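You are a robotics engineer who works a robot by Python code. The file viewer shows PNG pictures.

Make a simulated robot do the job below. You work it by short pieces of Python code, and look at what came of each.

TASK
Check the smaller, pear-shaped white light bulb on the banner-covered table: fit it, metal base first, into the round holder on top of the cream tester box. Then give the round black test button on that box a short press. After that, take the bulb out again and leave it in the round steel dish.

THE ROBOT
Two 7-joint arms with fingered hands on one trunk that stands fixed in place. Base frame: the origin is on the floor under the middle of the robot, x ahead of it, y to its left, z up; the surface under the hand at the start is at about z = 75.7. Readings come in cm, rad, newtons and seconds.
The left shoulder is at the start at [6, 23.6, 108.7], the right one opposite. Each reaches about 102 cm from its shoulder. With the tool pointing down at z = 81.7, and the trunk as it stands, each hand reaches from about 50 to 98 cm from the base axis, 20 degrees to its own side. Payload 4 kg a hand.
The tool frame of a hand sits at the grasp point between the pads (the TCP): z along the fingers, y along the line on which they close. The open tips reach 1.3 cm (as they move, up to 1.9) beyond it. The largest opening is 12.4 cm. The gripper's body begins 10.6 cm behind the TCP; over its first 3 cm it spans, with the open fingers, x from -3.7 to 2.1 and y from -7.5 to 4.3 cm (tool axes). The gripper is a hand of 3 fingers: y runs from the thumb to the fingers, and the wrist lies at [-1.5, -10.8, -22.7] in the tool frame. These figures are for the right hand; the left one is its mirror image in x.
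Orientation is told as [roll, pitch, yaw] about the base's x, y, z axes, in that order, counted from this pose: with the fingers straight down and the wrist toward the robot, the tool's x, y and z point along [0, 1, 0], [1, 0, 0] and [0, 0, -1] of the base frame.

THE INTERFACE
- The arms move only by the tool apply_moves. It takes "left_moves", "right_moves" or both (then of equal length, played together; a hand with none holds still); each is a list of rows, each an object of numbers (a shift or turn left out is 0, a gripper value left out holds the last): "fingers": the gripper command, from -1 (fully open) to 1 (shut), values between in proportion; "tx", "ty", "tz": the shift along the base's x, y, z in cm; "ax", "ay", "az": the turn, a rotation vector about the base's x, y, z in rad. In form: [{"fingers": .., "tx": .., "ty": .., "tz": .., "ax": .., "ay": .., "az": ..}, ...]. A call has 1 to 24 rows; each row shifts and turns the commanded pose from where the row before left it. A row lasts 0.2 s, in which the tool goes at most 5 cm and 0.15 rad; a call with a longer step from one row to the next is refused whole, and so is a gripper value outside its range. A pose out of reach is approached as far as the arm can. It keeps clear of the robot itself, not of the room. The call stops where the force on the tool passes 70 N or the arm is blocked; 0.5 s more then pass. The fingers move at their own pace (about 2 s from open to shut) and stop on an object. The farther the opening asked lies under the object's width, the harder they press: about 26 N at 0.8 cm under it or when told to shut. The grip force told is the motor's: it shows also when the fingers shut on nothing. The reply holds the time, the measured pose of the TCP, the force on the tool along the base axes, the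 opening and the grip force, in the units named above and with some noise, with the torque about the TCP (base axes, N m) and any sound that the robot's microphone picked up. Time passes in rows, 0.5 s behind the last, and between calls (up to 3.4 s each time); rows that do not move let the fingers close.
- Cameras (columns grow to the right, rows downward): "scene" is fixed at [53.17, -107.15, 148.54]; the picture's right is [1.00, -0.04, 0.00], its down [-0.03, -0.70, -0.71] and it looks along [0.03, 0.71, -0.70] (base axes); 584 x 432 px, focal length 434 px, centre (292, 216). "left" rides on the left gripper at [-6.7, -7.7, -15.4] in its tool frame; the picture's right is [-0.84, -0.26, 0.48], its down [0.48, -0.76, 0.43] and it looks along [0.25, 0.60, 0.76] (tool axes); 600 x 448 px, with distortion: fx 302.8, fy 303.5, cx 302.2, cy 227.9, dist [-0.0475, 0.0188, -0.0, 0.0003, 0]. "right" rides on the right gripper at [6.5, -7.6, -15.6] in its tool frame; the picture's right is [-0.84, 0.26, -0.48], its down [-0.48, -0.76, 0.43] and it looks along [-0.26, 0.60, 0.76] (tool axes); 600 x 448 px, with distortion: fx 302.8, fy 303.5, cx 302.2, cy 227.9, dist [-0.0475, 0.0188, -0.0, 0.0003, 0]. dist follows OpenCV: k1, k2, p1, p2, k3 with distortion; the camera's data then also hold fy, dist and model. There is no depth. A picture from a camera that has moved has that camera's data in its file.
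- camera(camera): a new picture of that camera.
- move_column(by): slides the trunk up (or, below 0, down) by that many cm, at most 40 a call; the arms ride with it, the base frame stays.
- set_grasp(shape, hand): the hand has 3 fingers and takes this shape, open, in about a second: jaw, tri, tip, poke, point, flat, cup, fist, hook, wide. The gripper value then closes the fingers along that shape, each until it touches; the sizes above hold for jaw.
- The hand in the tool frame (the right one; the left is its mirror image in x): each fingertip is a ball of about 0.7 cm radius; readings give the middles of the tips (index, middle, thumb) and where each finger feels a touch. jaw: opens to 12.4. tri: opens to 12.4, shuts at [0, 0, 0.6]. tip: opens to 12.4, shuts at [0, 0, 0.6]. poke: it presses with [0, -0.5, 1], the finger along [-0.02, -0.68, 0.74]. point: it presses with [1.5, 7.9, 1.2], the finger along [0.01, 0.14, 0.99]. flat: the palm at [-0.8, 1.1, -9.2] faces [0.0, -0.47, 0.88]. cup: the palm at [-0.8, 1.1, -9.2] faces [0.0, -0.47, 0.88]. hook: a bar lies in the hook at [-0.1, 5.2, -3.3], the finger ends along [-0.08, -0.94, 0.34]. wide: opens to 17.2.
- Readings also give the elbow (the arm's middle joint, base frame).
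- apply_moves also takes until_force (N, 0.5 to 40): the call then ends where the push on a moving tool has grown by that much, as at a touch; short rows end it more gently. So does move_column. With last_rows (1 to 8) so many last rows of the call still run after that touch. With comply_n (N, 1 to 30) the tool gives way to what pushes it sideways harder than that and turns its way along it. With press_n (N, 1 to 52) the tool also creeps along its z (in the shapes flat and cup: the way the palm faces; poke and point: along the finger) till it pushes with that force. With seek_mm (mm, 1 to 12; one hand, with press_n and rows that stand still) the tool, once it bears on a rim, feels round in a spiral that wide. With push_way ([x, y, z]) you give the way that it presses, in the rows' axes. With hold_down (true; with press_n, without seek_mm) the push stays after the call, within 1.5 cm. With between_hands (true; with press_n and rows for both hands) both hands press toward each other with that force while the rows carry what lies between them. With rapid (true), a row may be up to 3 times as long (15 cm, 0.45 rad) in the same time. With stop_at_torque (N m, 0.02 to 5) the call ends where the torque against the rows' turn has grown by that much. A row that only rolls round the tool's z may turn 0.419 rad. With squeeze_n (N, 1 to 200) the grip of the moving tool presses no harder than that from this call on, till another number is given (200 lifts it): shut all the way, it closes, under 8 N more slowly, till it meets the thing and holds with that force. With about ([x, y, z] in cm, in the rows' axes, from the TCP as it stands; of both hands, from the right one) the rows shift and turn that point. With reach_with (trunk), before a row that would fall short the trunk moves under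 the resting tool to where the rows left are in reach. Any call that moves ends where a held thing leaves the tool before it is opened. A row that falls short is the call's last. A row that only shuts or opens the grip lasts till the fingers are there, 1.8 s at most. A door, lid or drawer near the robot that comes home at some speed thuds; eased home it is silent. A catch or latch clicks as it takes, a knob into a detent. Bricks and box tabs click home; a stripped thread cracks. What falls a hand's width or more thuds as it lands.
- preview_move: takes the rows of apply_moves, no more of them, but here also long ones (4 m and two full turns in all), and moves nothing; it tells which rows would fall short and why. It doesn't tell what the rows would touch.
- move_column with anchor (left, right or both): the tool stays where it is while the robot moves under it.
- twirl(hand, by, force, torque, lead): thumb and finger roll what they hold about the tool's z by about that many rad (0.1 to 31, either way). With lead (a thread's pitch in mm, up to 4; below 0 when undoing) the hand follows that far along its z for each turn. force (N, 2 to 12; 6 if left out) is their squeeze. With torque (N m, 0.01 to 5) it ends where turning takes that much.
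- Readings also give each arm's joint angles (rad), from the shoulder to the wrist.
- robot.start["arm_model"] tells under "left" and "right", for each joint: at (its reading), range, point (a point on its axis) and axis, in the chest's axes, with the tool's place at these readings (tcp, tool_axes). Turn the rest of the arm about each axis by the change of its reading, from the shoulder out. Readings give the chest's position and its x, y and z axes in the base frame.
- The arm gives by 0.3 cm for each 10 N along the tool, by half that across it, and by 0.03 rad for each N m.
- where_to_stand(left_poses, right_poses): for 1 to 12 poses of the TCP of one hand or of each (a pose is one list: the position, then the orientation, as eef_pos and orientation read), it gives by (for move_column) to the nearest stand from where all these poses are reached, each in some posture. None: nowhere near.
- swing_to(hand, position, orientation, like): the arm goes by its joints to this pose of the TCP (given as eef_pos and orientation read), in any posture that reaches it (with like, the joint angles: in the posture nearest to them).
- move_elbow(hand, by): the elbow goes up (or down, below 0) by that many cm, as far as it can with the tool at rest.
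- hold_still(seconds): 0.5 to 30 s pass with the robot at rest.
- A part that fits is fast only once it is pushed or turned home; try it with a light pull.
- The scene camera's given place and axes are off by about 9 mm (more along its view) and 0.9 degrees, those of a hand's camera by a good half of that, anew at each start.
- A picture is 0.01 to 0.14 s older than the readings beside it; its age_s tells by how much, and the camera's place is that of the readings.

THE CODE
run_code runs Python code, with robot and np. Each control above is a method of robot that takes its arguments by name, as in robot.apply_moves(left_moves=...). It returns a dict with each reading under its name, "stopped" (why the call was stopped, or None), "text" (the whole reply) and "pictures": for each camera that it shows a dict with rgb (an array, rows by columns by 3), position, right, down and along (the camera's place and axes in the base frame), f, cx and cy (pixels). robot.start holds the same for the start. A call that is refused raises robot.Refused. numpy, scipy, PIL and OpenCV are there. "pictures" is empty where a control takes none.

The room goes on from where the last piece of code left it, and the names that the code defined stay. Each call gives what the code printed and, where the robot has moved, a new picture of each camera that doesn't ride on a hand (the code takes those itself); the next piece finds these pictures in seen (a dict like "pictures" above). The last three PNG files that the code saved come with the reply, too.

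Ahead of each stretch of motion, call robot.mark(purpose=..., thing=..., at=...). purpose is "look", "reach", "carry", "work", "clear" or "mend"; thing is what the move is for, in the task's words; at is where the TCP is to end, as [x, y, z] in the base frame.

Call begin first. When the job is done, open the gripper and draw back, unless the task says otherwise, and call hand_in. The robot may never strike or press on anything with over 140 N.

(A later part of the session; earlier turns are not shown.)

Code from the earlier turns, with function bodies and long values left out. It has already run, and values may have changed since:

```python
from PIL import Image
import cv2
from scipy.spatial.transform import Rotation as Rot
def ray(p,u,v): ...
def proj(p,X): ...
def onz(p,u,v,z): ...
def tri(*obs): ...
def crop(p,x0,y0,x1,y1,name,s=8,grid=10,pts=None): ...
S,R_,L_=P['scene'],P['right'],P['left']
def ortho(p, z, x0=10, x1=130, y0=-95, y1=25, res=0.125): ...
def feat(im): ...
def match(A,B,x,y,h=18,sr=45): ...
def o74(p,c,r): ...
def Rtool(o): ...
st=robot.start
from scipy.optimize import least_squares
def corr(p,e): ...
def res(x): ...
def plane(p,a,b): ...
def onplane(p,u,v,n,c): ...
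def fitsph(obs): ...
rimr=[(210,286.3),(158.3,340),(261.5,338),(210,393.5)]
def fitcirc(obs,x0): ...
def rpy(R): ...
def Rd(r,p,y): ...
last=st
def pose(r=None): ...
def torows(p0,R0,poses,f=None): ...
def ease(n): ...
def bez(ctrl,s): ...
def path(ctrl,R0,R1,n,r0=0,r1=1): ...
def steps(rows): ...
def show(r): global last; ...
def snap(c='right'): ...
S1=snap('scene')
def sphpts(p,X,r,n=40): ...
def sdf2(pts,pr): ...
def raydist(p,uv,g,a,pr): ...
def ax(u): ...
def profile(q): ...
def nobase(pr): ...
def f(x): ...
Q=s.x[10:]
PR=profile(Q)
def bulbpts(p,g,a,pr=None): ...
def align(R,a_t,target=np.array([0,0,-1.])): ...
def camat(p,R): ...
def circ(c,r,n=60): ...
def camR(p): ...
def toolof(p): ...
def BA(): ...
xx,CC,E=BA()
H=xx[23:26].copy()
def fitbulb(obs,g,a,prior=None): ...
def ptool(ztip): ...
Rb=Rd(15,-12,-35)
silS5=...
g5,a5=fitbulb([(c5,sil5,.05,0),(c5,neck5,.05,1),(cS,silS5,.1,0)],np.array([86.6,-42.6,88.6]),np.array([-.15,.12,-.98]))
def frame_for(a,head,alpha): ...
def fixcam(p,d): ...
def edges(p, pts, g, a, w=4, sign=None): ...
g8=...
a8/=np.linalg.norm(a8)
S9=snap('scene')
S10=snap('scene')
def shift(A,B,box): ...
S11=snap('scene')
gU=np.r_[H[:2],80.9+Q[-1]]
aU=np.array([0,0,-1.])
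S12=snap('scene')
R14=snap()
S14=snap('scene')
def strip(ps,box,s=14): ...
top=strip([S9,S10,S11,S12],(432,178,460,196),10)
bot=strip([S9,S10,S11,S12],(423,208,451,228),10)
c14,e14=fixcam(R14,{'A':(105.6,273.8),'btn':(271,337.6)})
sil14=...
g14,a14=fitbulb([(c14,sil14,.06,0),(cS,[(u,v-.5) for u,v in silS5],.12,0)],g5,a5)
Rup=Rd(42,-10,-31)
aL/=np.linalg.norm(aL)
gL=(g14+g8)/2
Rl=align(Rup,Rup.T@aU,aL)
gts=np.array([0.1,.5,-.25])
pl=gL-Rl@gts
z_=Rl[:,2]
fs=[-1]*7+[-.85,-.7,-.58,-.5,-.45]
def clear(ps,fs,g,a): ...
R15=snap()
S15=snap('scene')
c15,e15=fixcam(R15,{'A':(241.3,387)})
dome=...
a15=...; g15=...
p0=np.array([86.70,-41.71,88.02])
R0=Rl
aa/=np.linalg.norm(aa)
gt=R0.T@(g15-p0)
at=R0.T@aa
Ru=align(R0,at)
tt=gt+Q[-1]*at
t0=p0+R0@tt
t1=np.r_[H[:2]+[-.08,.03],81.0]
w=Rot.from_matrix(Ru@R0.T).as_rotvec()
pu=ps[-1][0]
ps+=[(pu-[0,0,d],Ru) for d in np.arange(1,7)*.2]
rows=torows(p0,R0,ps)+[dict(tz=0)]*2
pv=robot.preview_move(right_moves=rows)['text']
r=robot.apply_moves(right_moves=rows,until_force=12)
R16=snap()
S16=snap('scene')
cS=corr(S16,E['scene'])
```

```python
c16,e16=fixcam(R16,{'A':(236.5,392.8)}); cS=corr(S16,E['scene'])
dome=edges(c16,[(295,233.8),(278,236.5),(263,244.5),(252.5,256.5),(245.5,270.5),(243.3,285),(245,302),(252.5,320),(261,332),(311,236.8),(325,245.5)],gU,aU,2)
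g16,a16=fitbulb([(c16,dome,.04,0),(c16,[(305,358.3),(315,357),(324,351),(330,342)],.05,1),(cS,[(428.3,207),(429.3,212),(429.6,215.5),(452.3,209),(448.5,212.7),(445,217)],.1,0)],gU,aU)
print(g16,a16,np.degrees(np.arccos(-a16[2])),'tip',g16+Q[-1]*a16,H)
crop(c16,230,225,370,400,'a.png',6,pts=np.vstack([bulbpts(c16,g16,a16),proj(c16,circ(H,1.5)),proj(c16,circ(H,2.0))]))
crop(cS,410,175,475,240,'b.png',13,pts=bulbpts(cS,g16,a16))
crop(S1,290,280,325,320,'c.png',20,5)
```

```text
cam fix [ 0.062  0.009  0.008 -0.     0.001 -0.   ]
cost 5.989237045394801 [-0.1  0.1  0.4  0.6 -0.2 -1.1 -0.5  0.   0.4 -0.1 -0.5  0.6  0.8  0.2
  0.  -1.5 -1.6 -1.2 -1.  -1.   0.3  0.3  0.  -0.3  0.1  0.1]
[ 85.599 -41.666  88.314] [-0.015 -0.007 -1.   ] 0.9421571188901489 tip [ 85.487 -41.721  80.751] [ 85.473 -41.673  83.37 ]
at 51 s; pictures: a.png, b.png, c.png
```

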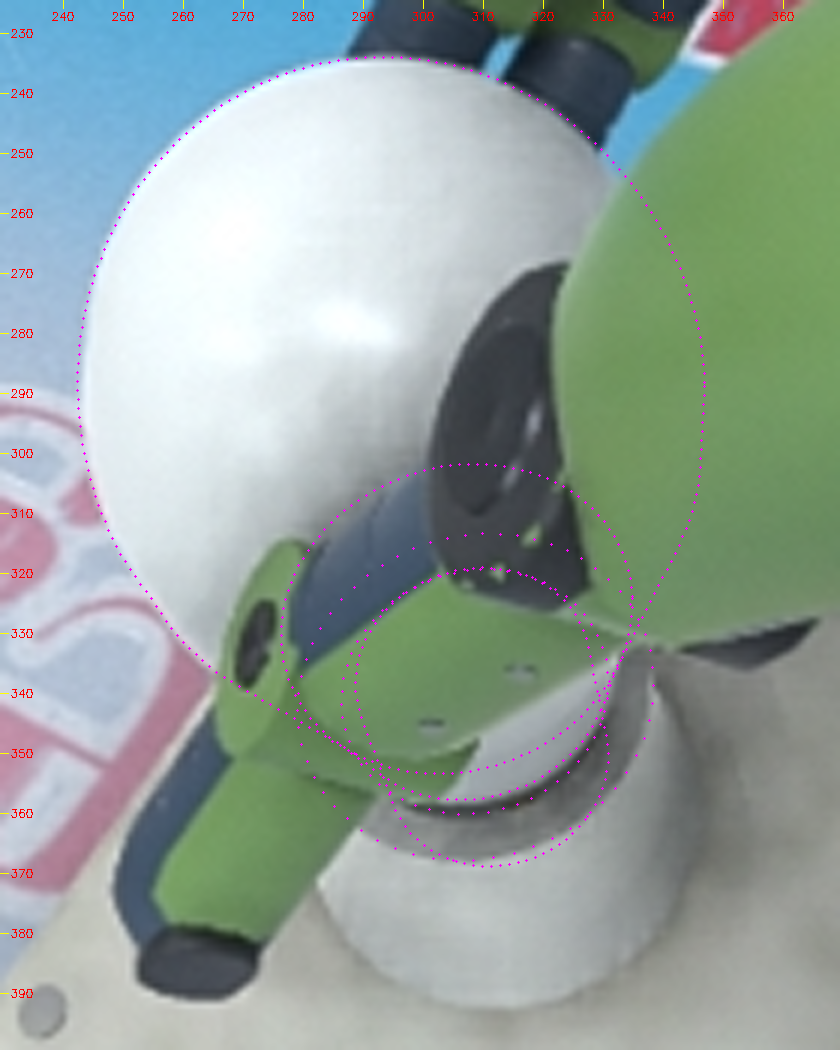

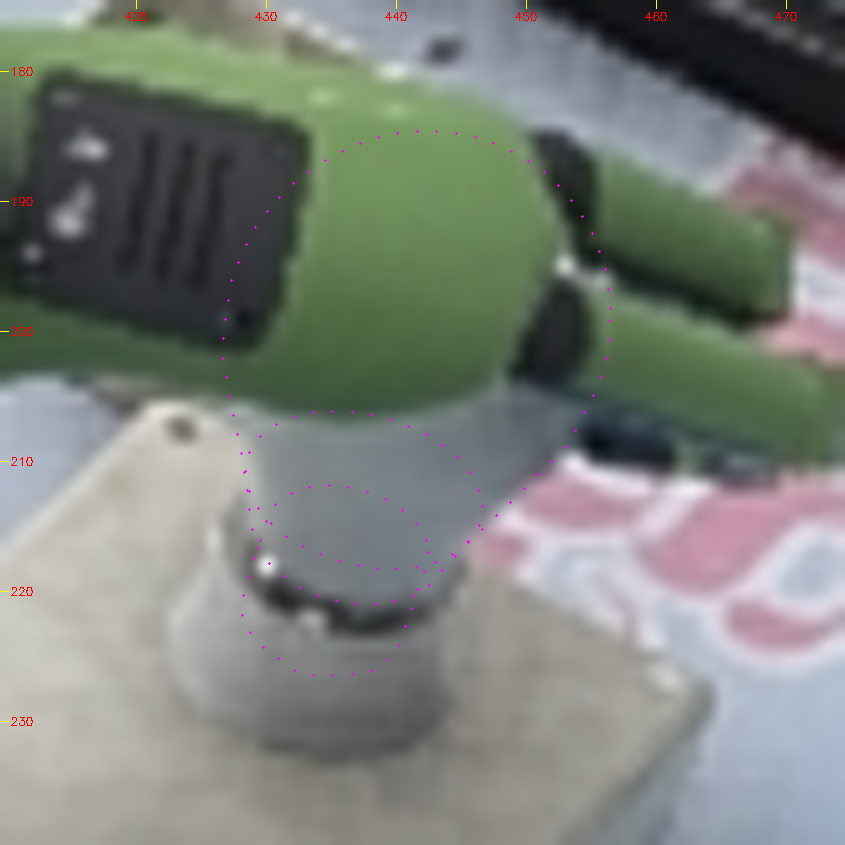

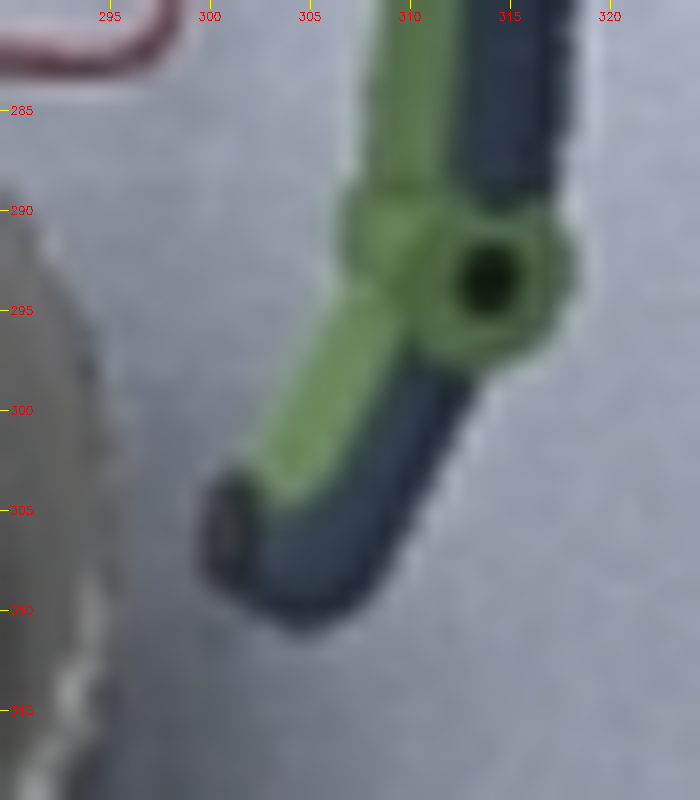

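```python
robot.mark(purpose='mend',thing='light bulb, true upright in the holder',at=[85.25,-41.36,87.9])
r=robot.apply_moves(right_moves=[dict(tx=-.08,ty=.015,tz=.06,fingers=1.),dict(tx=-.08,ty=.015,tz=.06,fingers=1.),dict(fingers=1.),dict(fingers=1.),dict(fingers=1.)],squeeze_n=1.5);show(r)
R17=snap();S17=snap('scene');print(toolof(R17)[0])
sA=shift(R16,R17,(226,382,248,404));print(sA,'dome',shift(R16,R17,(245,238,285,280)))
c17,e17=fixcam(R17,{'A':(236.5+sA[0],392.8+sA[1])}); cS=corr(S17,E['scene'])
dome=edges(c17,dome,gU,aU,2)
g17,a17=fitbulb([(c17,dome,.04,0)],g16+[-.16,.03,.05],aU)
print(g17,g16)
crop(R17,230,225,370,400,'a.png',6); crop(cS,410,175,475,240,'b.png',13,pts=bulbpts(cS,gU,aU))
p0=(pose()[0]+toolof(R17)[0])/2
Rp=Rd(27,-10,-31); th=np.array([-.06,-5.35,.5]); pp=np.array([77.54,-45.67,81.05])-Rp@th
hp=pp+[0,0,1.95]
ps=path([p0,p0-4*Ru[:,0]-2*Ru[:,2],hp+[0,0,2.5],hp+[0,0,.9]],Ru,Rp,6,.15,1)+[(hp-[0,0,.2],Rp),(pp+[0,0,.8],Rp),(pp,Rp)]
rowsP=[dict(fingers=-.5)]+torows(p0,Ru,ps,-.5);print(steps(rowsP[1:]),pp)
clear(ps,[-.5]*len(ps),gU,aU)
print(robot.preview_move(right_moves=rowsP)['text'])
```

```text
stopped: None
t: 52.3
right_eef_pos: [85.3, -41.34, 88.01]
right_orientation: [0.746, -0.187, -0.537]
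right_contact_force: [-0.8, -0.9, 2.7]
right_mean force: [0.14, -0.24, 2.44]
right_wrist_torque: [-0.05, 0.0, 0.02]
right_grip_width: 6.49
right_grip_force: 1.7
right_shape: jaw
right_fingertips: [[0.78, 3.7, 0.48], [-0.85, 3.81, 0.56], [0.0, -4.2, 0.77]]
right_touch: [[0.67, 3.22, 0.56], [-0.76, 3.24, 0.4], [0.17, -2.16, -1.32]]
right_joint angles: [0.543, 0.888, 0.213, 1.377, 2.112, 0.251, -1.983]
right_elbow: [34.65, -46.57, 123.79]
right joints allow a turn about the tool's z of: [1.92, -1.396]
trunk travel left (down, up): [-45.0, 14.0]
[ 85.313 -41.352  87.81 ]
[ 0.38 -0.99  0.98] dome [0.02 1.11 1.  ]
cam fix [ 0.025  0.015 -0.003 -0.     0.    -0.   ]
cost 0.8638041058990039 [-0.2  0.1  0.4  0.4  0.1 -0.9 -0.4  0.3  0.3 -0.  -0.2  0.1  0.  -0.2
  0.   0.3]
[ 85.507 -41.636  88.286] [ 85.599 -41.666  88.314]
(np.float64(2.1836469985494977), np.float64(0.06954316607333914)) [ 81.896 -48.49   82.445]
[ 84.7 -42.5  87.6] [1.3 1.8 2.2 2.9 1.  4.8] low 86.2
[ 83.8 -44.4  87.1] [2.  2.9 2.8 3.6 2.2 6.1] low 85.8
[ 82.8 -46.3  86.7] [3.4 4.5 4.  4.9 3.7 7.4] low 85.4
[ 82.2 -47.7  86.3] [4.6 5.9 5.2 6.  5.  8.2] low 84.9
[ 81.9 -48.4  85.7] [5.2 6.6 5.9 6.5 5.6 8.2] low 84.4
[ 81.9 -48.5  85.3] [5.4 6.9 6.1 6.5 5.7 8. ] low 83.9
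[ 81.9 -48.5  84.2] [5.7 7.2 6.5 6.7 6.  7.6] low 82.8
[ 81.9 -48.5  83.2] [6.1 7.5 6.8 6.8 6.3 7.3] low 81.9
[ 81.9 -48.5  82.4] [6.3 7.8 6.8 7.  6.6 7.2] low 81.1
every row is in reach
right fingertips at the last pose, as now bent (base frame): [[85.4, -49.4, 83.0], [84.9, -50.9, 82.3], [78.5, -46.1, 81.1]]
at 52 s; pictures: scene, a.png, b.png
```

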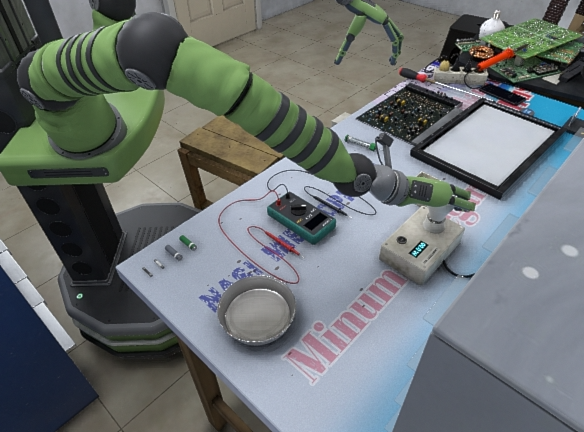

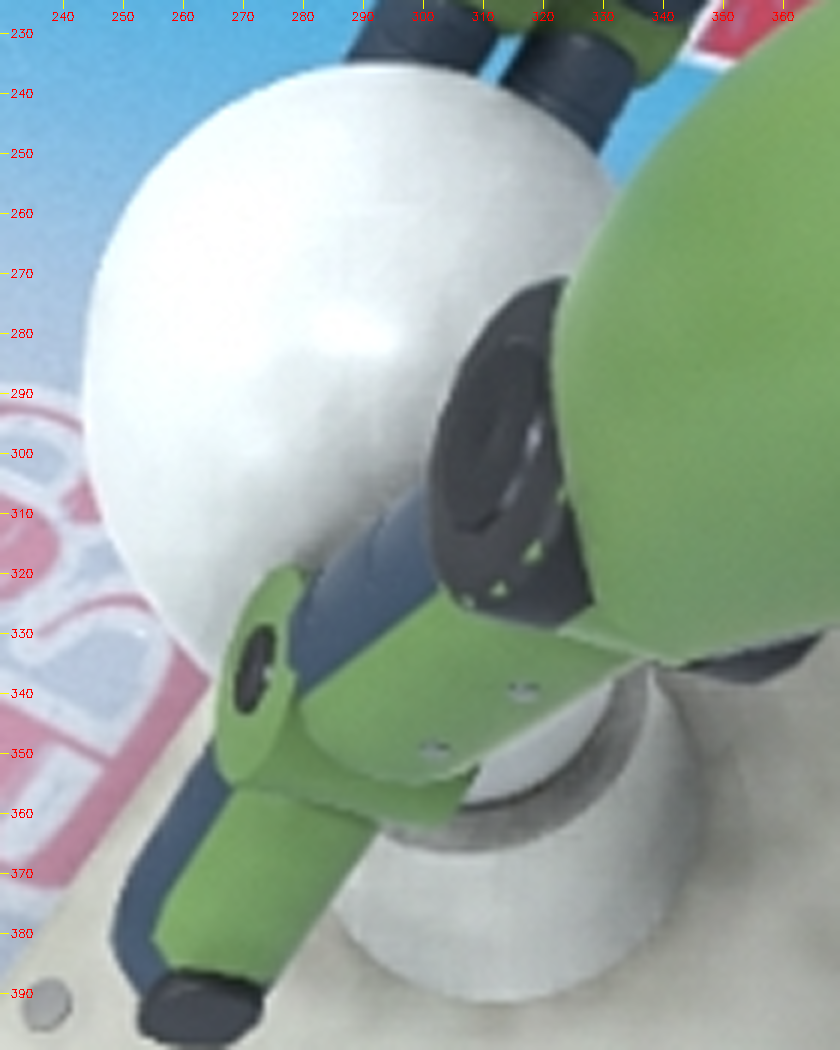

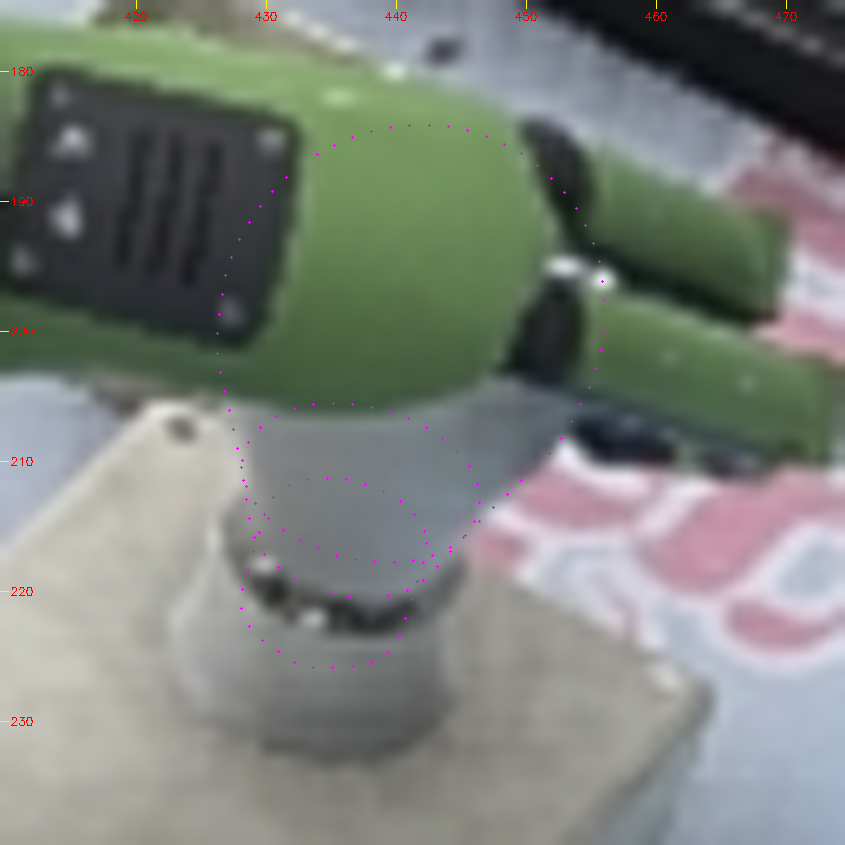

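```python
AM=st['arm_model']['right']
def FK(q,r=None):
    r=r or last
    T=np.eye(4);Ts=[]
    for i in range(7):
        a=np.array(AM['axis'][i]);a=a/np.linalg.norm(a);p=np.array(AM['point'][i]);Ri_=Rot.from_rotvec(a*(q[i]-AM['at'][i])).as_matrix()
        Ti=np.eye(4);Ti[:3,:3]=Ri_;Ti[:3,3]=p-Ri_@p;T=T@Ti;Ts.append(T)
    Cx=np.array(r['chest axes']).T;cp=np.array(r['chest position'])
    el=cp+Cx@(Ts[2]@np.r_[AM['point'][3],1])[:3]
    return cp+Cx@(T@np.r_[AM['tcp'],1])[:3],Cx@T[:3,:3]@np.array(AM['tool_axes']).T,el
qn=np.array(last['right_joint angles']);print(FK(qn)[0],FK(qn)[2],last['chest position'])
def track(q,ps,wel=.5):
    out=[]
    for p,R in ps:
        q0_=q.copy()
        def f(q):
            a,b,e=FK(q);return np.r_[(a-p)*3,Rot.from_matrix(b@R.T).as_rotvec()*100,(q-q0_)*np.array([3,3,3,3,1,1,1])*.3]
        q=least_squares(f,q).x;out.append(q)
    return np.array(out)
for o in [(27,-10,-31),(42,-10,-31),(42,-14,-31),(40,-10,-24),(45,-8,-28)]:
    Rp=Rd(*o); pp=np.array([77.54,-45.67,81.05])-Rp@th; hp=pp+[0,0,1.95]
    ps=path([p0,p0-4*Ru[:,0]-2*Ru[:,2],hp+[0,0,2.5],hp+[0,0,.9]],Ru,Rp,6,.15,1)+[(hp-[0,0,.2],Rp),(pp+[0,0,.8],Rp),(pp,Rp)]
    qs_=track(qn,ps);print(o,qs_[-1],'max step',np.abs(np.diff(np.vstack([qn,qs_]),axis=0)).max(0),'middle tip',pp+Rp@[-.9,5.3,.5],'wrist',pp+Rp@[-1.5,-10.8,-22.7])
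```

```text
[ 85.18  -41.284  88.403] [ 35.097 -46.636 123.869] [0.35, -0.16, 108.75]
(27, -10, -31) [ 0.501  0.898  0.057  1.364  2.384  0.152 -2.338] max step [0.035 0.018 0.045 0.01  0.132 0.046 0.134] middle tip [ 86.201 -51.747  82.524] wrist [ 63.874 -51.243  99.817]
(42, -10, -31) [ 0.651  0.956  0.166  1.317  1.834  0.349 -1.766] max step [0.027 0.02  0.011 0.01  0.09  0.022 0.079] middle tip [ 86.292 -51.657  82.346] wrist [ 61.97  -55.674  96.134]
(42, -14, -31) [ 0.652  0.947  0.157  1.36   2.02   0.411 -1.983] max step [0.027 0.02  0.013 0.01  0.077 0.036 0.071] middle tip [ 86.193 -51.597  83.081] wrist [ 61.085 -55.142  95.525]
(40, -10, -24) [ 0.637  0.983  0.15   1.227  1.459  0.391 -1.465] max step [0.027 0.019 0.018 0.032 0.197 0.035 0.168] middle tip [ 86.945 -50.562  82.368] wrist [ 63.45  -56.928  96.694]
(45, -8, -28) [ 0.655  0.993  0.15   1.233  1.539  0.419 -1.451] max step [0.03  0.02  0.017 0.03  0.173 0.041 0.168] middle tip [ 86.646 -51.184  81.944] wrist [ 62.704 -57.515  95.528]
at 52 s; pictures: none, as the robot has not moved
```

```python
p0=p0-[0,0,.08]
Rp=Rd(38,-12,-31); pp=np.array([77.54,-45.67,81.02])-Rp@th; hp=pp+[0,0,1.95]
ps=path([p0,p0-4*Ru[:,0]-2*Ru[:,2],hp+[0,0,2.5],hp+[0,0,.9]],Ru,Rp,6,.15,1)+[(hp-[0,0,.2],Rp),(pp+[0,0,.8],Rp),(pp,Rp)]
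rowsP=[dict(fingers=-.5)]+torows(p0,Ru,ps,-.5)
clear(ps,[-.5]*len(ps),gU,aU)
wait=np.array([82.0,-47.3,90.5])
ps2=[(pp+[0,0,2.],Rp)]+path([pp+[0,0,2.],pp+[0,0,6],wait],Rp,Rp,4)
up=torows(pp,Rp,ps2,[-.5,-.65,-.8,-.9,-.9]); clear(ps2,[-.5,-.65,-.8,-.9,-.9],gU,aU)
pv=robot.preview_move(right_moves=rowsP+up)['text'];assert 'every row is in reach' in pv
robot.mark(purpose='work',thing='round black test button',at=[float(v) for v in pp])
ra=robot.apply_moves(right_moves=rowsP,squeeze_n=200)
try:
    R18=snap();S18=snap('scene')
    robot.mark(purpose='reach',thing='light bulb in the holder',at=[float(v) for v in p0])
finally:
    rb=robot.apply_moves(right_moves=up)
show(ra);show(rb)
R19=snap();S19=snap('scene')
Image.fromarray(R18['rgb']).resize((1200,896),Image.LANCZOS).save('a.png')
cS=corr(S18,E['scene']);crop(cS,370,160,490,290,'b.png',7,pts=bulbpts(cS,gU,aU))
Image.fromarray(R19['rgb']).resize((1200,896),Image.LANCZOS).save('c.png')
```

```text
[ 84.7 -42.5  87.5] [1.3 1.8 2.2 2.8 1.  4.8] low 86.2
[ 83.7 -44.4  87.1] [2.  2.9 2.8 3.6 2.2 6.2] low 85.8
[ 82.8 -46.4  86.8] [3.3 4.5 4.  5.  3.9 7.8] low 85.4
[ 82.1 -47.8  86.4] [4.6 5.8 5.2 6.1 5.2 8.9] low 84.9
[ 81.9 -48.4  85.9] [5.2 6.5 5.9 6.6 5.9 9.3] low 84.4
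[ 81.8 -48.5  85.4] [5.3 6.7 6.1 6.7 6.1 9.2] low 83.9
[ 81.8 -48.5  84.3] [5.6 7.1 6.5 6.8 6.4 8.9] low 82.8
[ 81.8 -48.5  83.4] [5.9 7.4 6.8 6.9 6.7 8.8] low 81.9
[ 81.8 -48.5  82.6] [6.2 7.7 6.8 7.1 7.  8.7] low 81.1
[ 81.8 -48.5  84.6] [5.5 7.  6.4 6.8 6.3 9. ] low 83.1
[ 81.8 -48.5  86. ] [5.5 6.8 6.2 7.  6.1 9.4] low 84.4
[ 81.9 -48.2  88. ] [ 5.5  6.6  5.7  7.3  5.8 10. ] low 86.3
[ 81.9 -47.7  89.7] [ 5.6  6.5  5.5  7.6  5.7 10.5] low 87.9
[ 82.  -47.3  90.5] [ 5.5  6.2  5.3  7.6  5.6 10.6] low 88.7
stopped: None
t: 55.8
right_eef_pos: [81.79, -48.55, 83.04]
right_orientation: [0.666, -0.209, -0.533]
right_contact_force: [-0.5, -2.9, 9.6]
right_wrist_torque: [0.28, 0.48, 0.1]
right_grip_width: 9.29
right_grip_force: 0.1
right_shape: jaw
right_fingertips: [[0.77, 5.26, 0.45], [-0.79, 5.4, 0.45], [0.16, -5.61, 0.65]]
right_touch: [-, -, [-0.48, -6.28, 0.86]]
right_joint angles: [0.658, 0.927, 0.208, 1.36, 1.993, 0.291, -1.995]
right_elbow: [33.77, -49.73, 121.63]
right joints allow a turn about the tool's z of: [2.094, -1.396]
trunk travel left (down, up): [-45.0, 14.0]
heard: click
stopped: None
t: 57.5
right_eef_pos: [82.14, -47.15, 90.62]
right_orientation: [0.665, -0.215, -0.533]
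right_contact_force: [0.4, 0.0, -0.6]
right_wrist_torque: [-0.03, -0.02, -0.01]
right_grip_width: 11.33
right_grip_force: 0.1
right_shape: jaw
right_fingertips: [[0.78, 6.64, 0.52], [-0.83, 6.66, 0.43], [0.02, -6.67, 0.26]]
right_joint angles: [0.634, 0.792, 0.248, 1.426, 1.937, 0.213, -1.901]
right_elbow: [31.43, -48.56, 126.14]
right joints allow a turn about the tool's z of: [1.92, -1.571]
trunk travel left (down, up): [-45.0, 14.0]
at 58 s; pictures: scene, a.png, b.png, c.png
```

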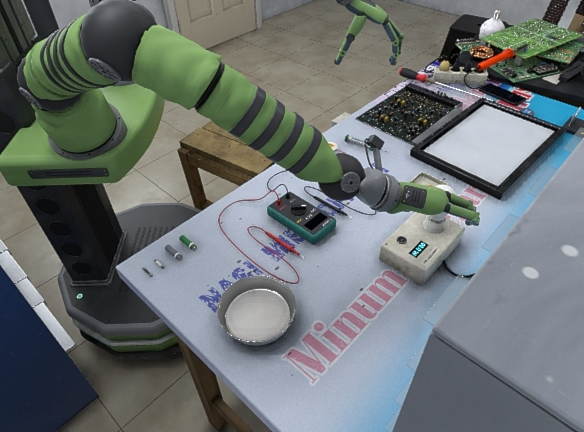

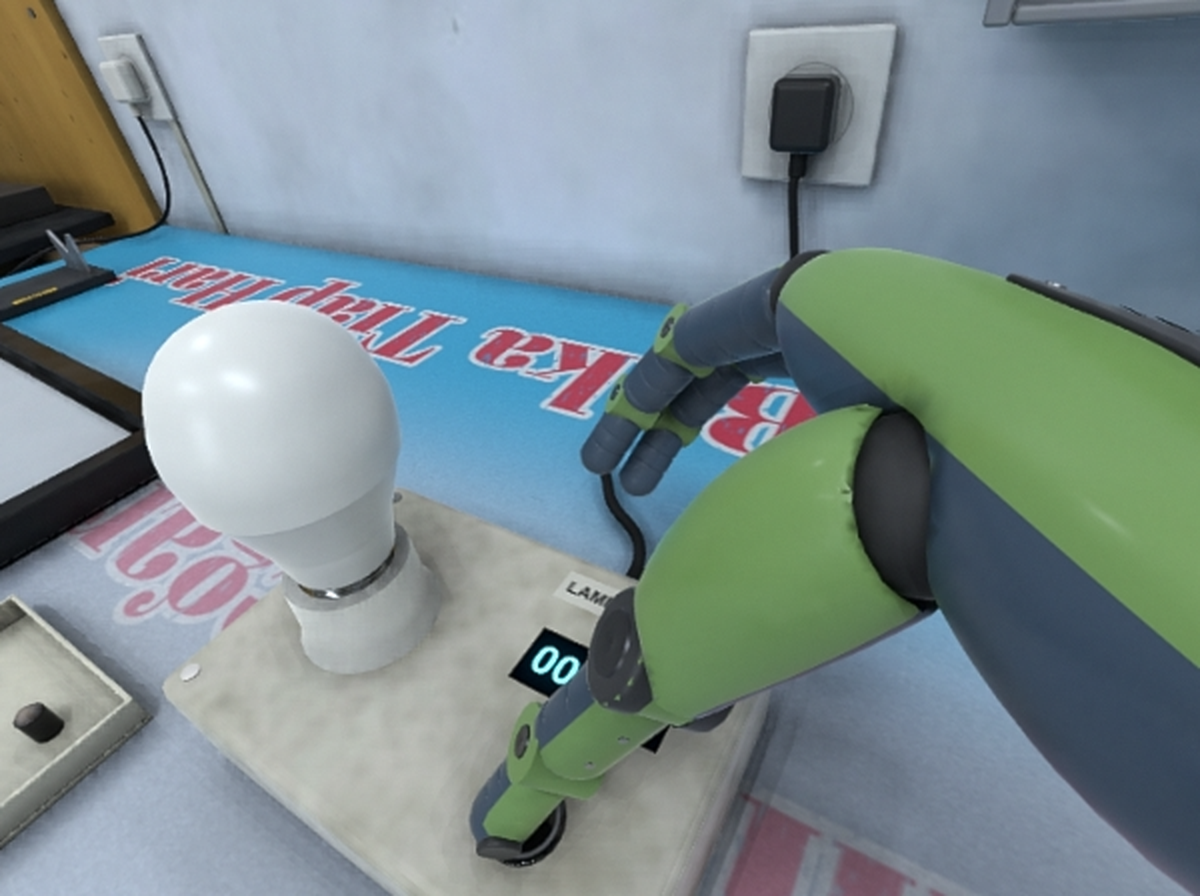

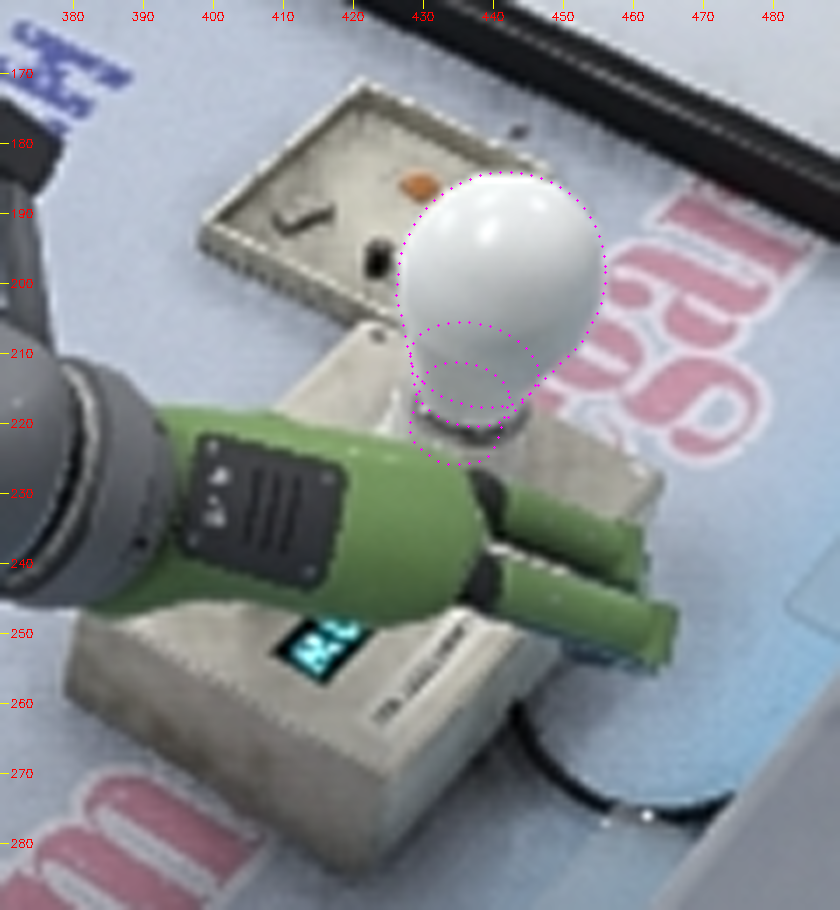

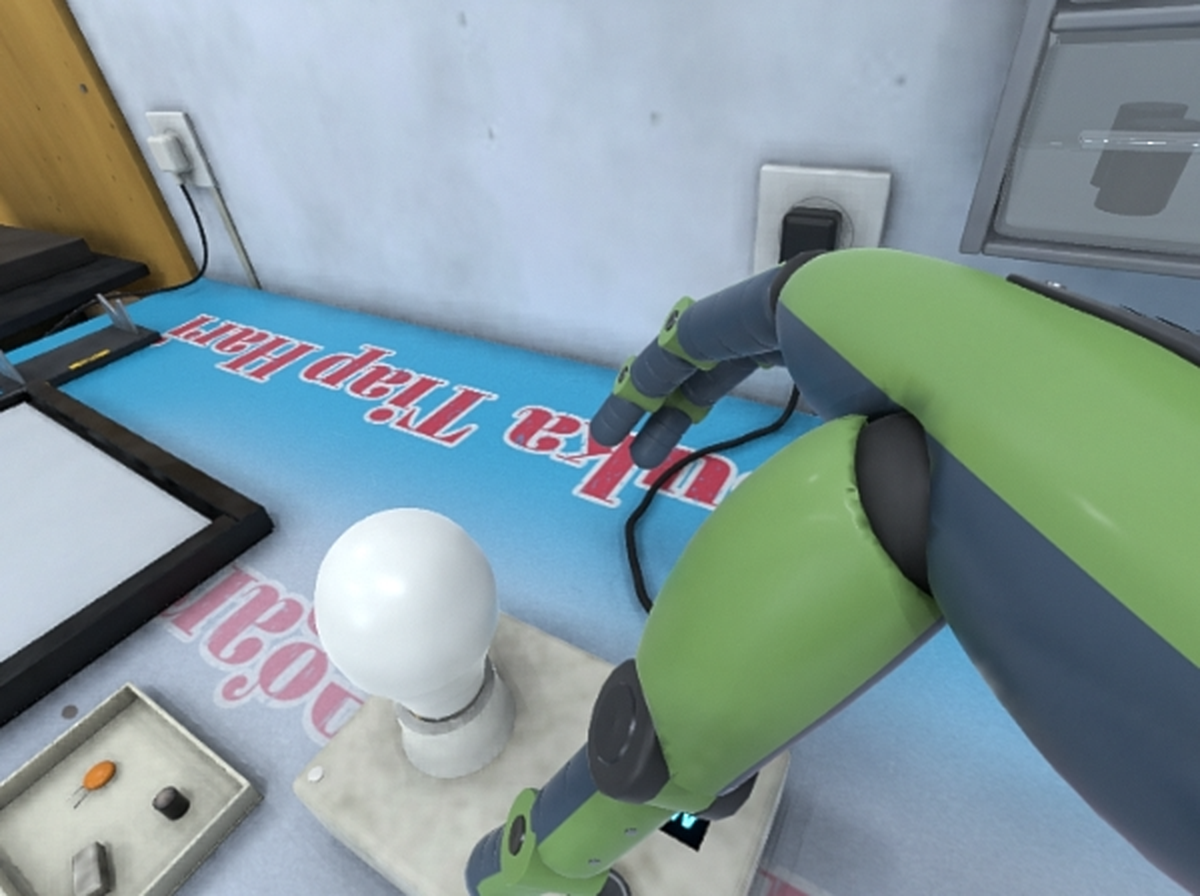

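```python
R20=snap();S20=snap('scene');cS=corr(S20,E['scene'])
c20,e20=fixcam(R20,{'A':(157.8,386.6)})
d20=edges(c20,[(203,253.8),(186,257),(170,268),(160,284),(157.3,303),(162,322),(175,339),(222,257),(237,268),(246,284),(248.5,303),(246,320)],gU,aU,2)
g20,a20=fitbulb([(c20,d20,.05,0),(c20,[(208,357),(220,359),(233,353),(241,341)],.06,1)],gU,aU);print(g20,a20)
crop(c20,145,240,275,400,'a.png',6,pts=bulbpts(c20,gU,aU))
# dish plan
Rq=Rd(47,-8,-31); gq=np.array([.05,.42,-.3]); aq=Rq.T@aU
D=np.array([46.83,-60.55]); 
rimS=[(256,275.3),(217,310),(295,305),(256,341.3),(228,287),(285,284),(226,331),(286,329)]
print(fitcirc([(CC['S'],rimS),(CC['R0'],rimr)],[47,-60,79,7]))
crop(CC['R1'],0,300,170,448,'b.png',6,pts=np.vstack([proj(CC['R1'],circ(np.r_[D,79.75],7.4,200)),proj(CC['R1'],circ(np.r_[D,76.0],5.9,200))]))
crop(CC['R0'],150,275,275,405,'c.png',7,pts=np.vstack([proj(CC['R0'],circ(np.r_[D,79.75],7.4,100)),proj(CC['R0'],circ(np.r_[D,76.0],5.9,100))]))
```

```text
cam fix [-0.094  0.017 -0.054 -0.    -0.001  0.   ]
cost 1.2797833870544653 [ 0.1  0.  -0.2 -0.  -0.7  0.4  0.3  0.5 -0.2  0.3 -1.1  0.3 -0.2  0.1
  0.1  0.1  0.1 -0.1 -0.1  0.1  0.3]
[ 85.515 -41.701  88.419] [-0.032 -0.009 -0.999]
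(array([ 46.867, -60.536,  79.785,   7.416]), array([-0.002,  0.022, -0.073, -0.038,  0.015,  0.043, -0.015,  0.109,
       -0.032, -0.007, -0.009, -0.013]))
at 58 s; pictures: a.png, b.png, c.png
```

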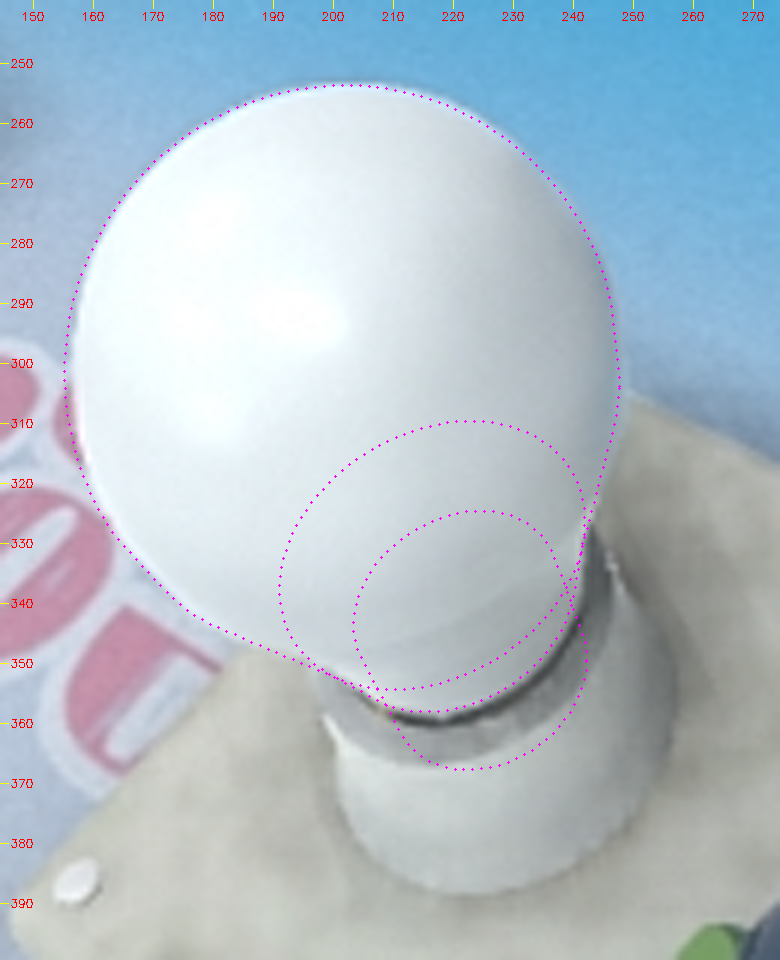

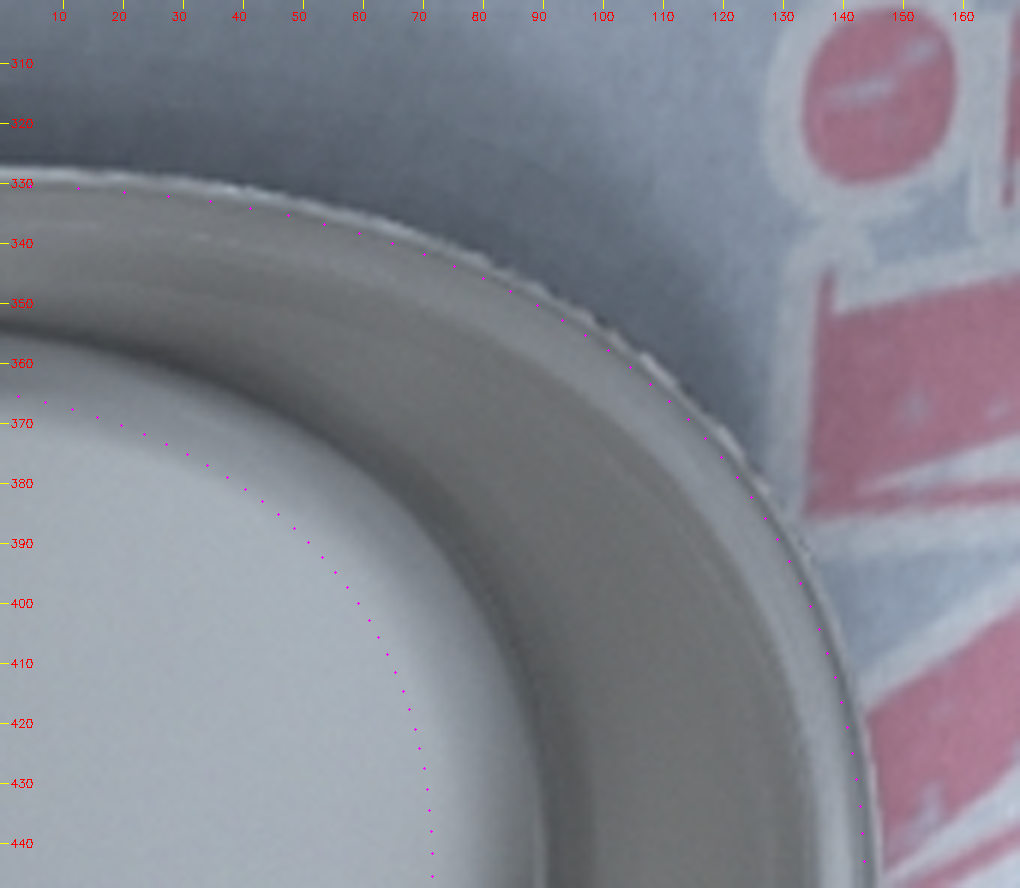

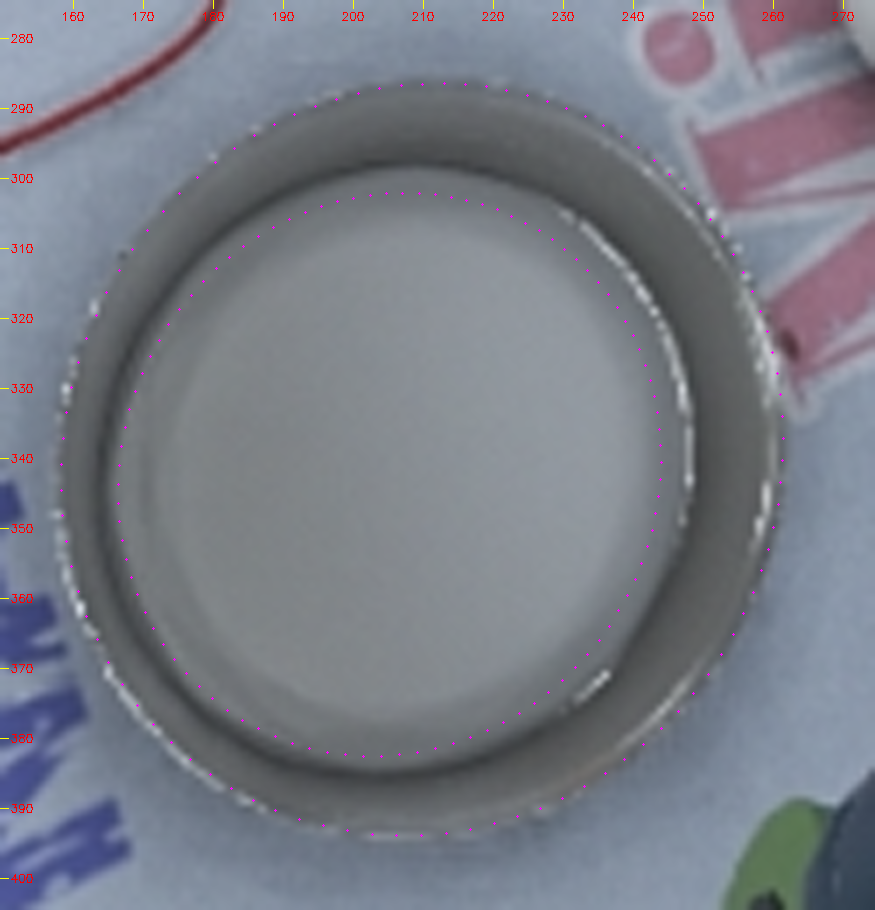

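```python
Rq=Rd(48,-8,-31); gq=np.array([.05,.42,-.1]); gB=np.array([85.5,-41.69,88.42]); pq=gB-Rq@gq
p0=(pose()[0]+toolof(R20)[0]+toolof(R19)[0])/3
ps=path([p0,pq-3*Rq[:,2]-.8*Rq[:,0],pq],Rp,Rq,6,0,.8); fs=[-.9,-.85,-.75,-.65,-.55,-.5]
clear(ps,fs,gB,aU)
robot.mark(purpose='reach',thing='light bulb in the holder',at=[float(v) for v in pq])
r=robot.apply_moves(right_moves=torows(p0,Rp,ps,fs));show(r)
R21=snap();c21=corr(R21,E['right'])
pred=bulbpts(c21,gB,aU); cen=proj(c21,gB)[0]
ang=np.degrees(np.arctan2(pred[:,1]-cen[1],pred[:,0]-cen[0])); rad=np.linalg.norm(pred-cen,axis=1)
sel=[pred[np.argmin(np.abs(ang-a_)+1000*(rad<45))] for a_ in(-175,-160,-145,-130,-115)]
got=np.array(edges(c21,sel,gB,aU,14)); dev=np.linalg.norm(got-np.array(sel),axis=1);print('outline off by px',dev)
crop(c21,210,200,380,420,'a.png',5,pts=pred)
if np.median(dev)<5:
    r=robot.apply_moves(right_moves=[dict(fingers=1.)],squeeze_n=16);show(r)
    R22=snap();S22=snap('scene');print(toolof(R22)[0],pq)
    crop(R22,220,215,380,410,'b.png',5)
```

```text
[ 82.4 -46.6  90.3] [4.9 5.5 4.8 7.  4.9 9.9] low 88.6
[ 83.  -45.4  89.9] [3.8 4.4 4.  5.9 3.9 8.8] low 88.4
[ 83.6 -44.1  89.5] [2.7 3.1 3.2 4.7 2.8 7.6] low 88.1
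[ 84.3 -42.8  89. ] [1.9 2.1 2.7 3.7 1.8 6.3] low 87.8
[ 84.8 -41.9  88.6] [1.4 1.5 2.3 3.1 1.1 5.2] low 87.5
[ 85.2 -41.4  88.3] [1.3 1.4 2.1 2.8 0.7 4.6] low 87.2
stopped: None
t: 59.7
right_eef_pos: [85.05, -41.42, 88.52]
right_orientation: [0.835, -0.147, -0.537]
right_contact_force: [0.4, 1.1, -0.2]
right_wrist_torque: [-0.01, -0.01, 0.02]
right_grip_width: 9.31
right_grip_force: 0.1
right_shape: jaw
right_fingertips: [[0.81, 5.27, 0.48], [-0.93, 5.41, 0.42], [0.05, -5.5, 0.61]]
right_joint angles: [0.661, 0.923, 0.375, 1.356, 1.861, 0.227, -1.778]
right_elbow: [33.71, -49.43, 122.09]
right joints allow a turn about the tool's z of: [1.92, -1.396]
trunk travel left (down, up): [-45.0, 14.0]
outline off by px [1.  0.7 0.3 0.2 0. ]
stopped: None
t: 61.6
right_eef_pos: [85.04, -41.43, 88.54]
right_orientation: [0.835, -0.149, -0.537]
right_contact_force: [-0.6, -0.2, 0.7]
right_mean force: [-0.13, -0.12, 0.17]
right_wrist_torque: [0.0, 0.04, 0.01]
right_grip_width: 6.08
right_grip_force: 16.5
right_shape: jaw
right_fingertips: [[0.8, 3.71, 0.46], [-0.89, 3.95, 0.45], [-0.01, -3.53, 0.76]]
right_touch: [[0.76, 3.18, 0.46], [-0.89, 3.45, 0.37], [0.28, -1.71, -1.41]]
right_joint angles: [0.661, 0.923, 0.375, 1.356, 1.861, 0.227, -1.778]
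right_elbow: [33.71, -49.43, 122.09]
right joints allow a turn about the tool's z of: [1.92, -1.396]
trunk travel left (down, up): [-45.0, 14.0]
[ 85.018 -41.433  88.365] [ 85.177 -41.448  88.258]
at 62 s; pictures: scene, a.png, b.png
```

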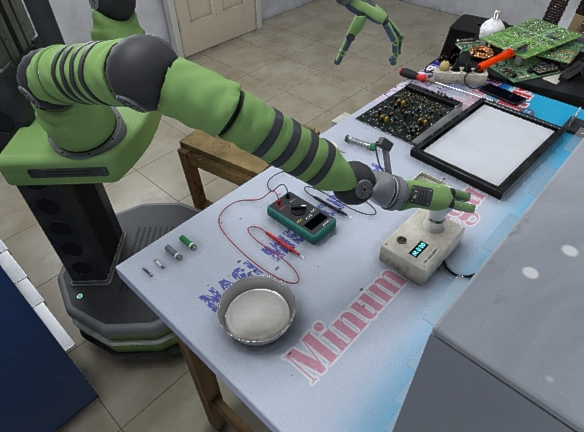

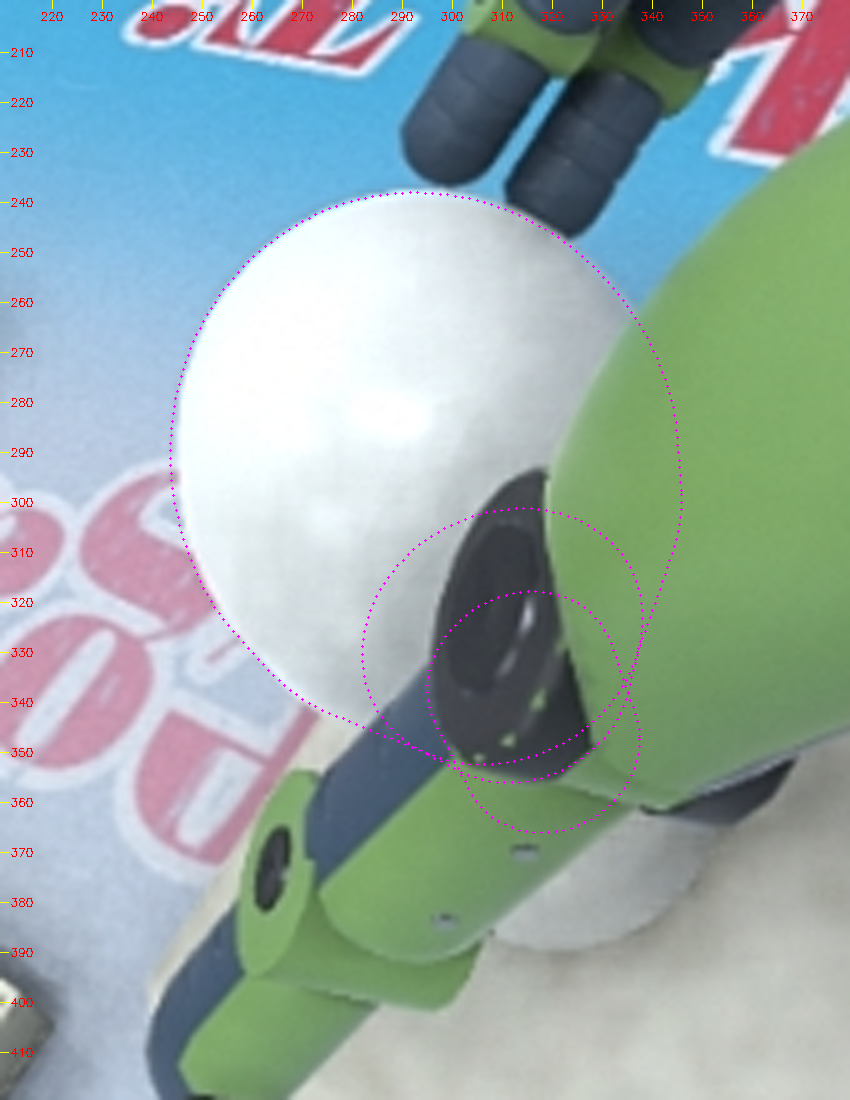

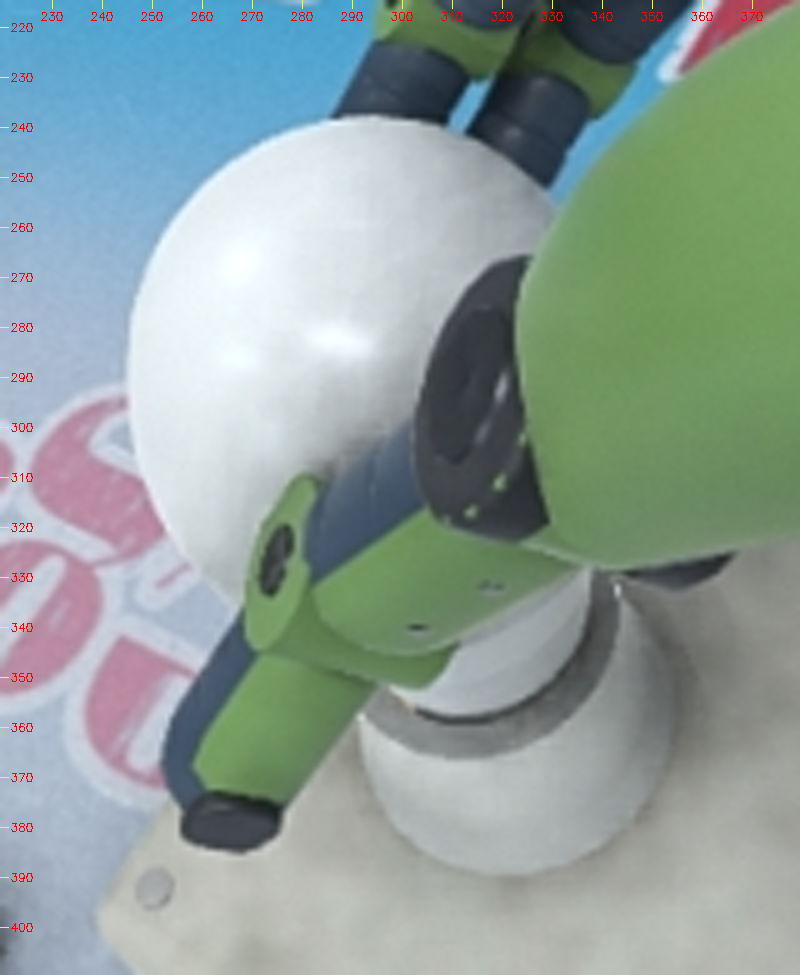

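```python
p22=(pose()[0]+toolof(R22)[0])/2; Rq=pose()[1]
gt=Rq.T@(gB+[.05,-.03,0]-p22); at=Rq.T@aU; print(gt,at)
robot.mark(purpose='carry',thing='light bulb out of the holder',at=[float(v) for v in p22+[0,0,3.6]])
r=robot.apply_moves(right_moves=[dict(tz=z) for z in(.2,.4,.5,.5,.5,.5,.5,.5)],until_force=12);show(r)
R23=snap();S23=snap('scene')
print('dome',shift(R22,R23,(268,232,312,252)))
c23=corr(R23,E['right']);p23,Rm23=toolof(R23)
crop(c23,220,215,380,420,'a.png',5,pts=bulbpts(c23,p23+Rm23@gt,Rm23@at))
cS=corr(S23,E['scene']);crop(cS,405,160,480,240,'b.png',11,pts=bulbpts(cS,p23+Rm23@gt,Rm23@at))
```

```text
[-0.077  0.584  0.095] [-0.733 -0.148  0.664]
stopped: None
t: 63.6
right_eef_pos: [84.8, -41.26, 92.11]
right_orientation: [0.835, -0.149, -0.537]
right_contact_force: [-0.6, 0.2, 0.0]
right_wrist_torque: [0.01, 0.02, -0.01]
right_grip_width: 5.88
right_grip_force: 16.3
right_shape: jaw
right_fingertips: [[0.82, 3.45, 0.5], [-1.0, 3.79, 0.58], [0.15, -3.47, 0.82]]
right_touch: [[0.6, 3.13, 0.35], [-0.94, 3.31, 0.39], [0.34, -1.71, -1.37]]
right_joint angles: [0.684, 0.867, 0.436, 1.382, 1.763, 0.175, -1.684]
right_elbow: [32.22, -49.54, 123.63]
right joints allow a turn about the tool's z of: [1.92, -1.396]
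trunk travel left (down, up): [-45.0, 14.0]
dome [-0.17  1.56  1.  ]
at 64 s; pictures: scene, a.png, b.png
```

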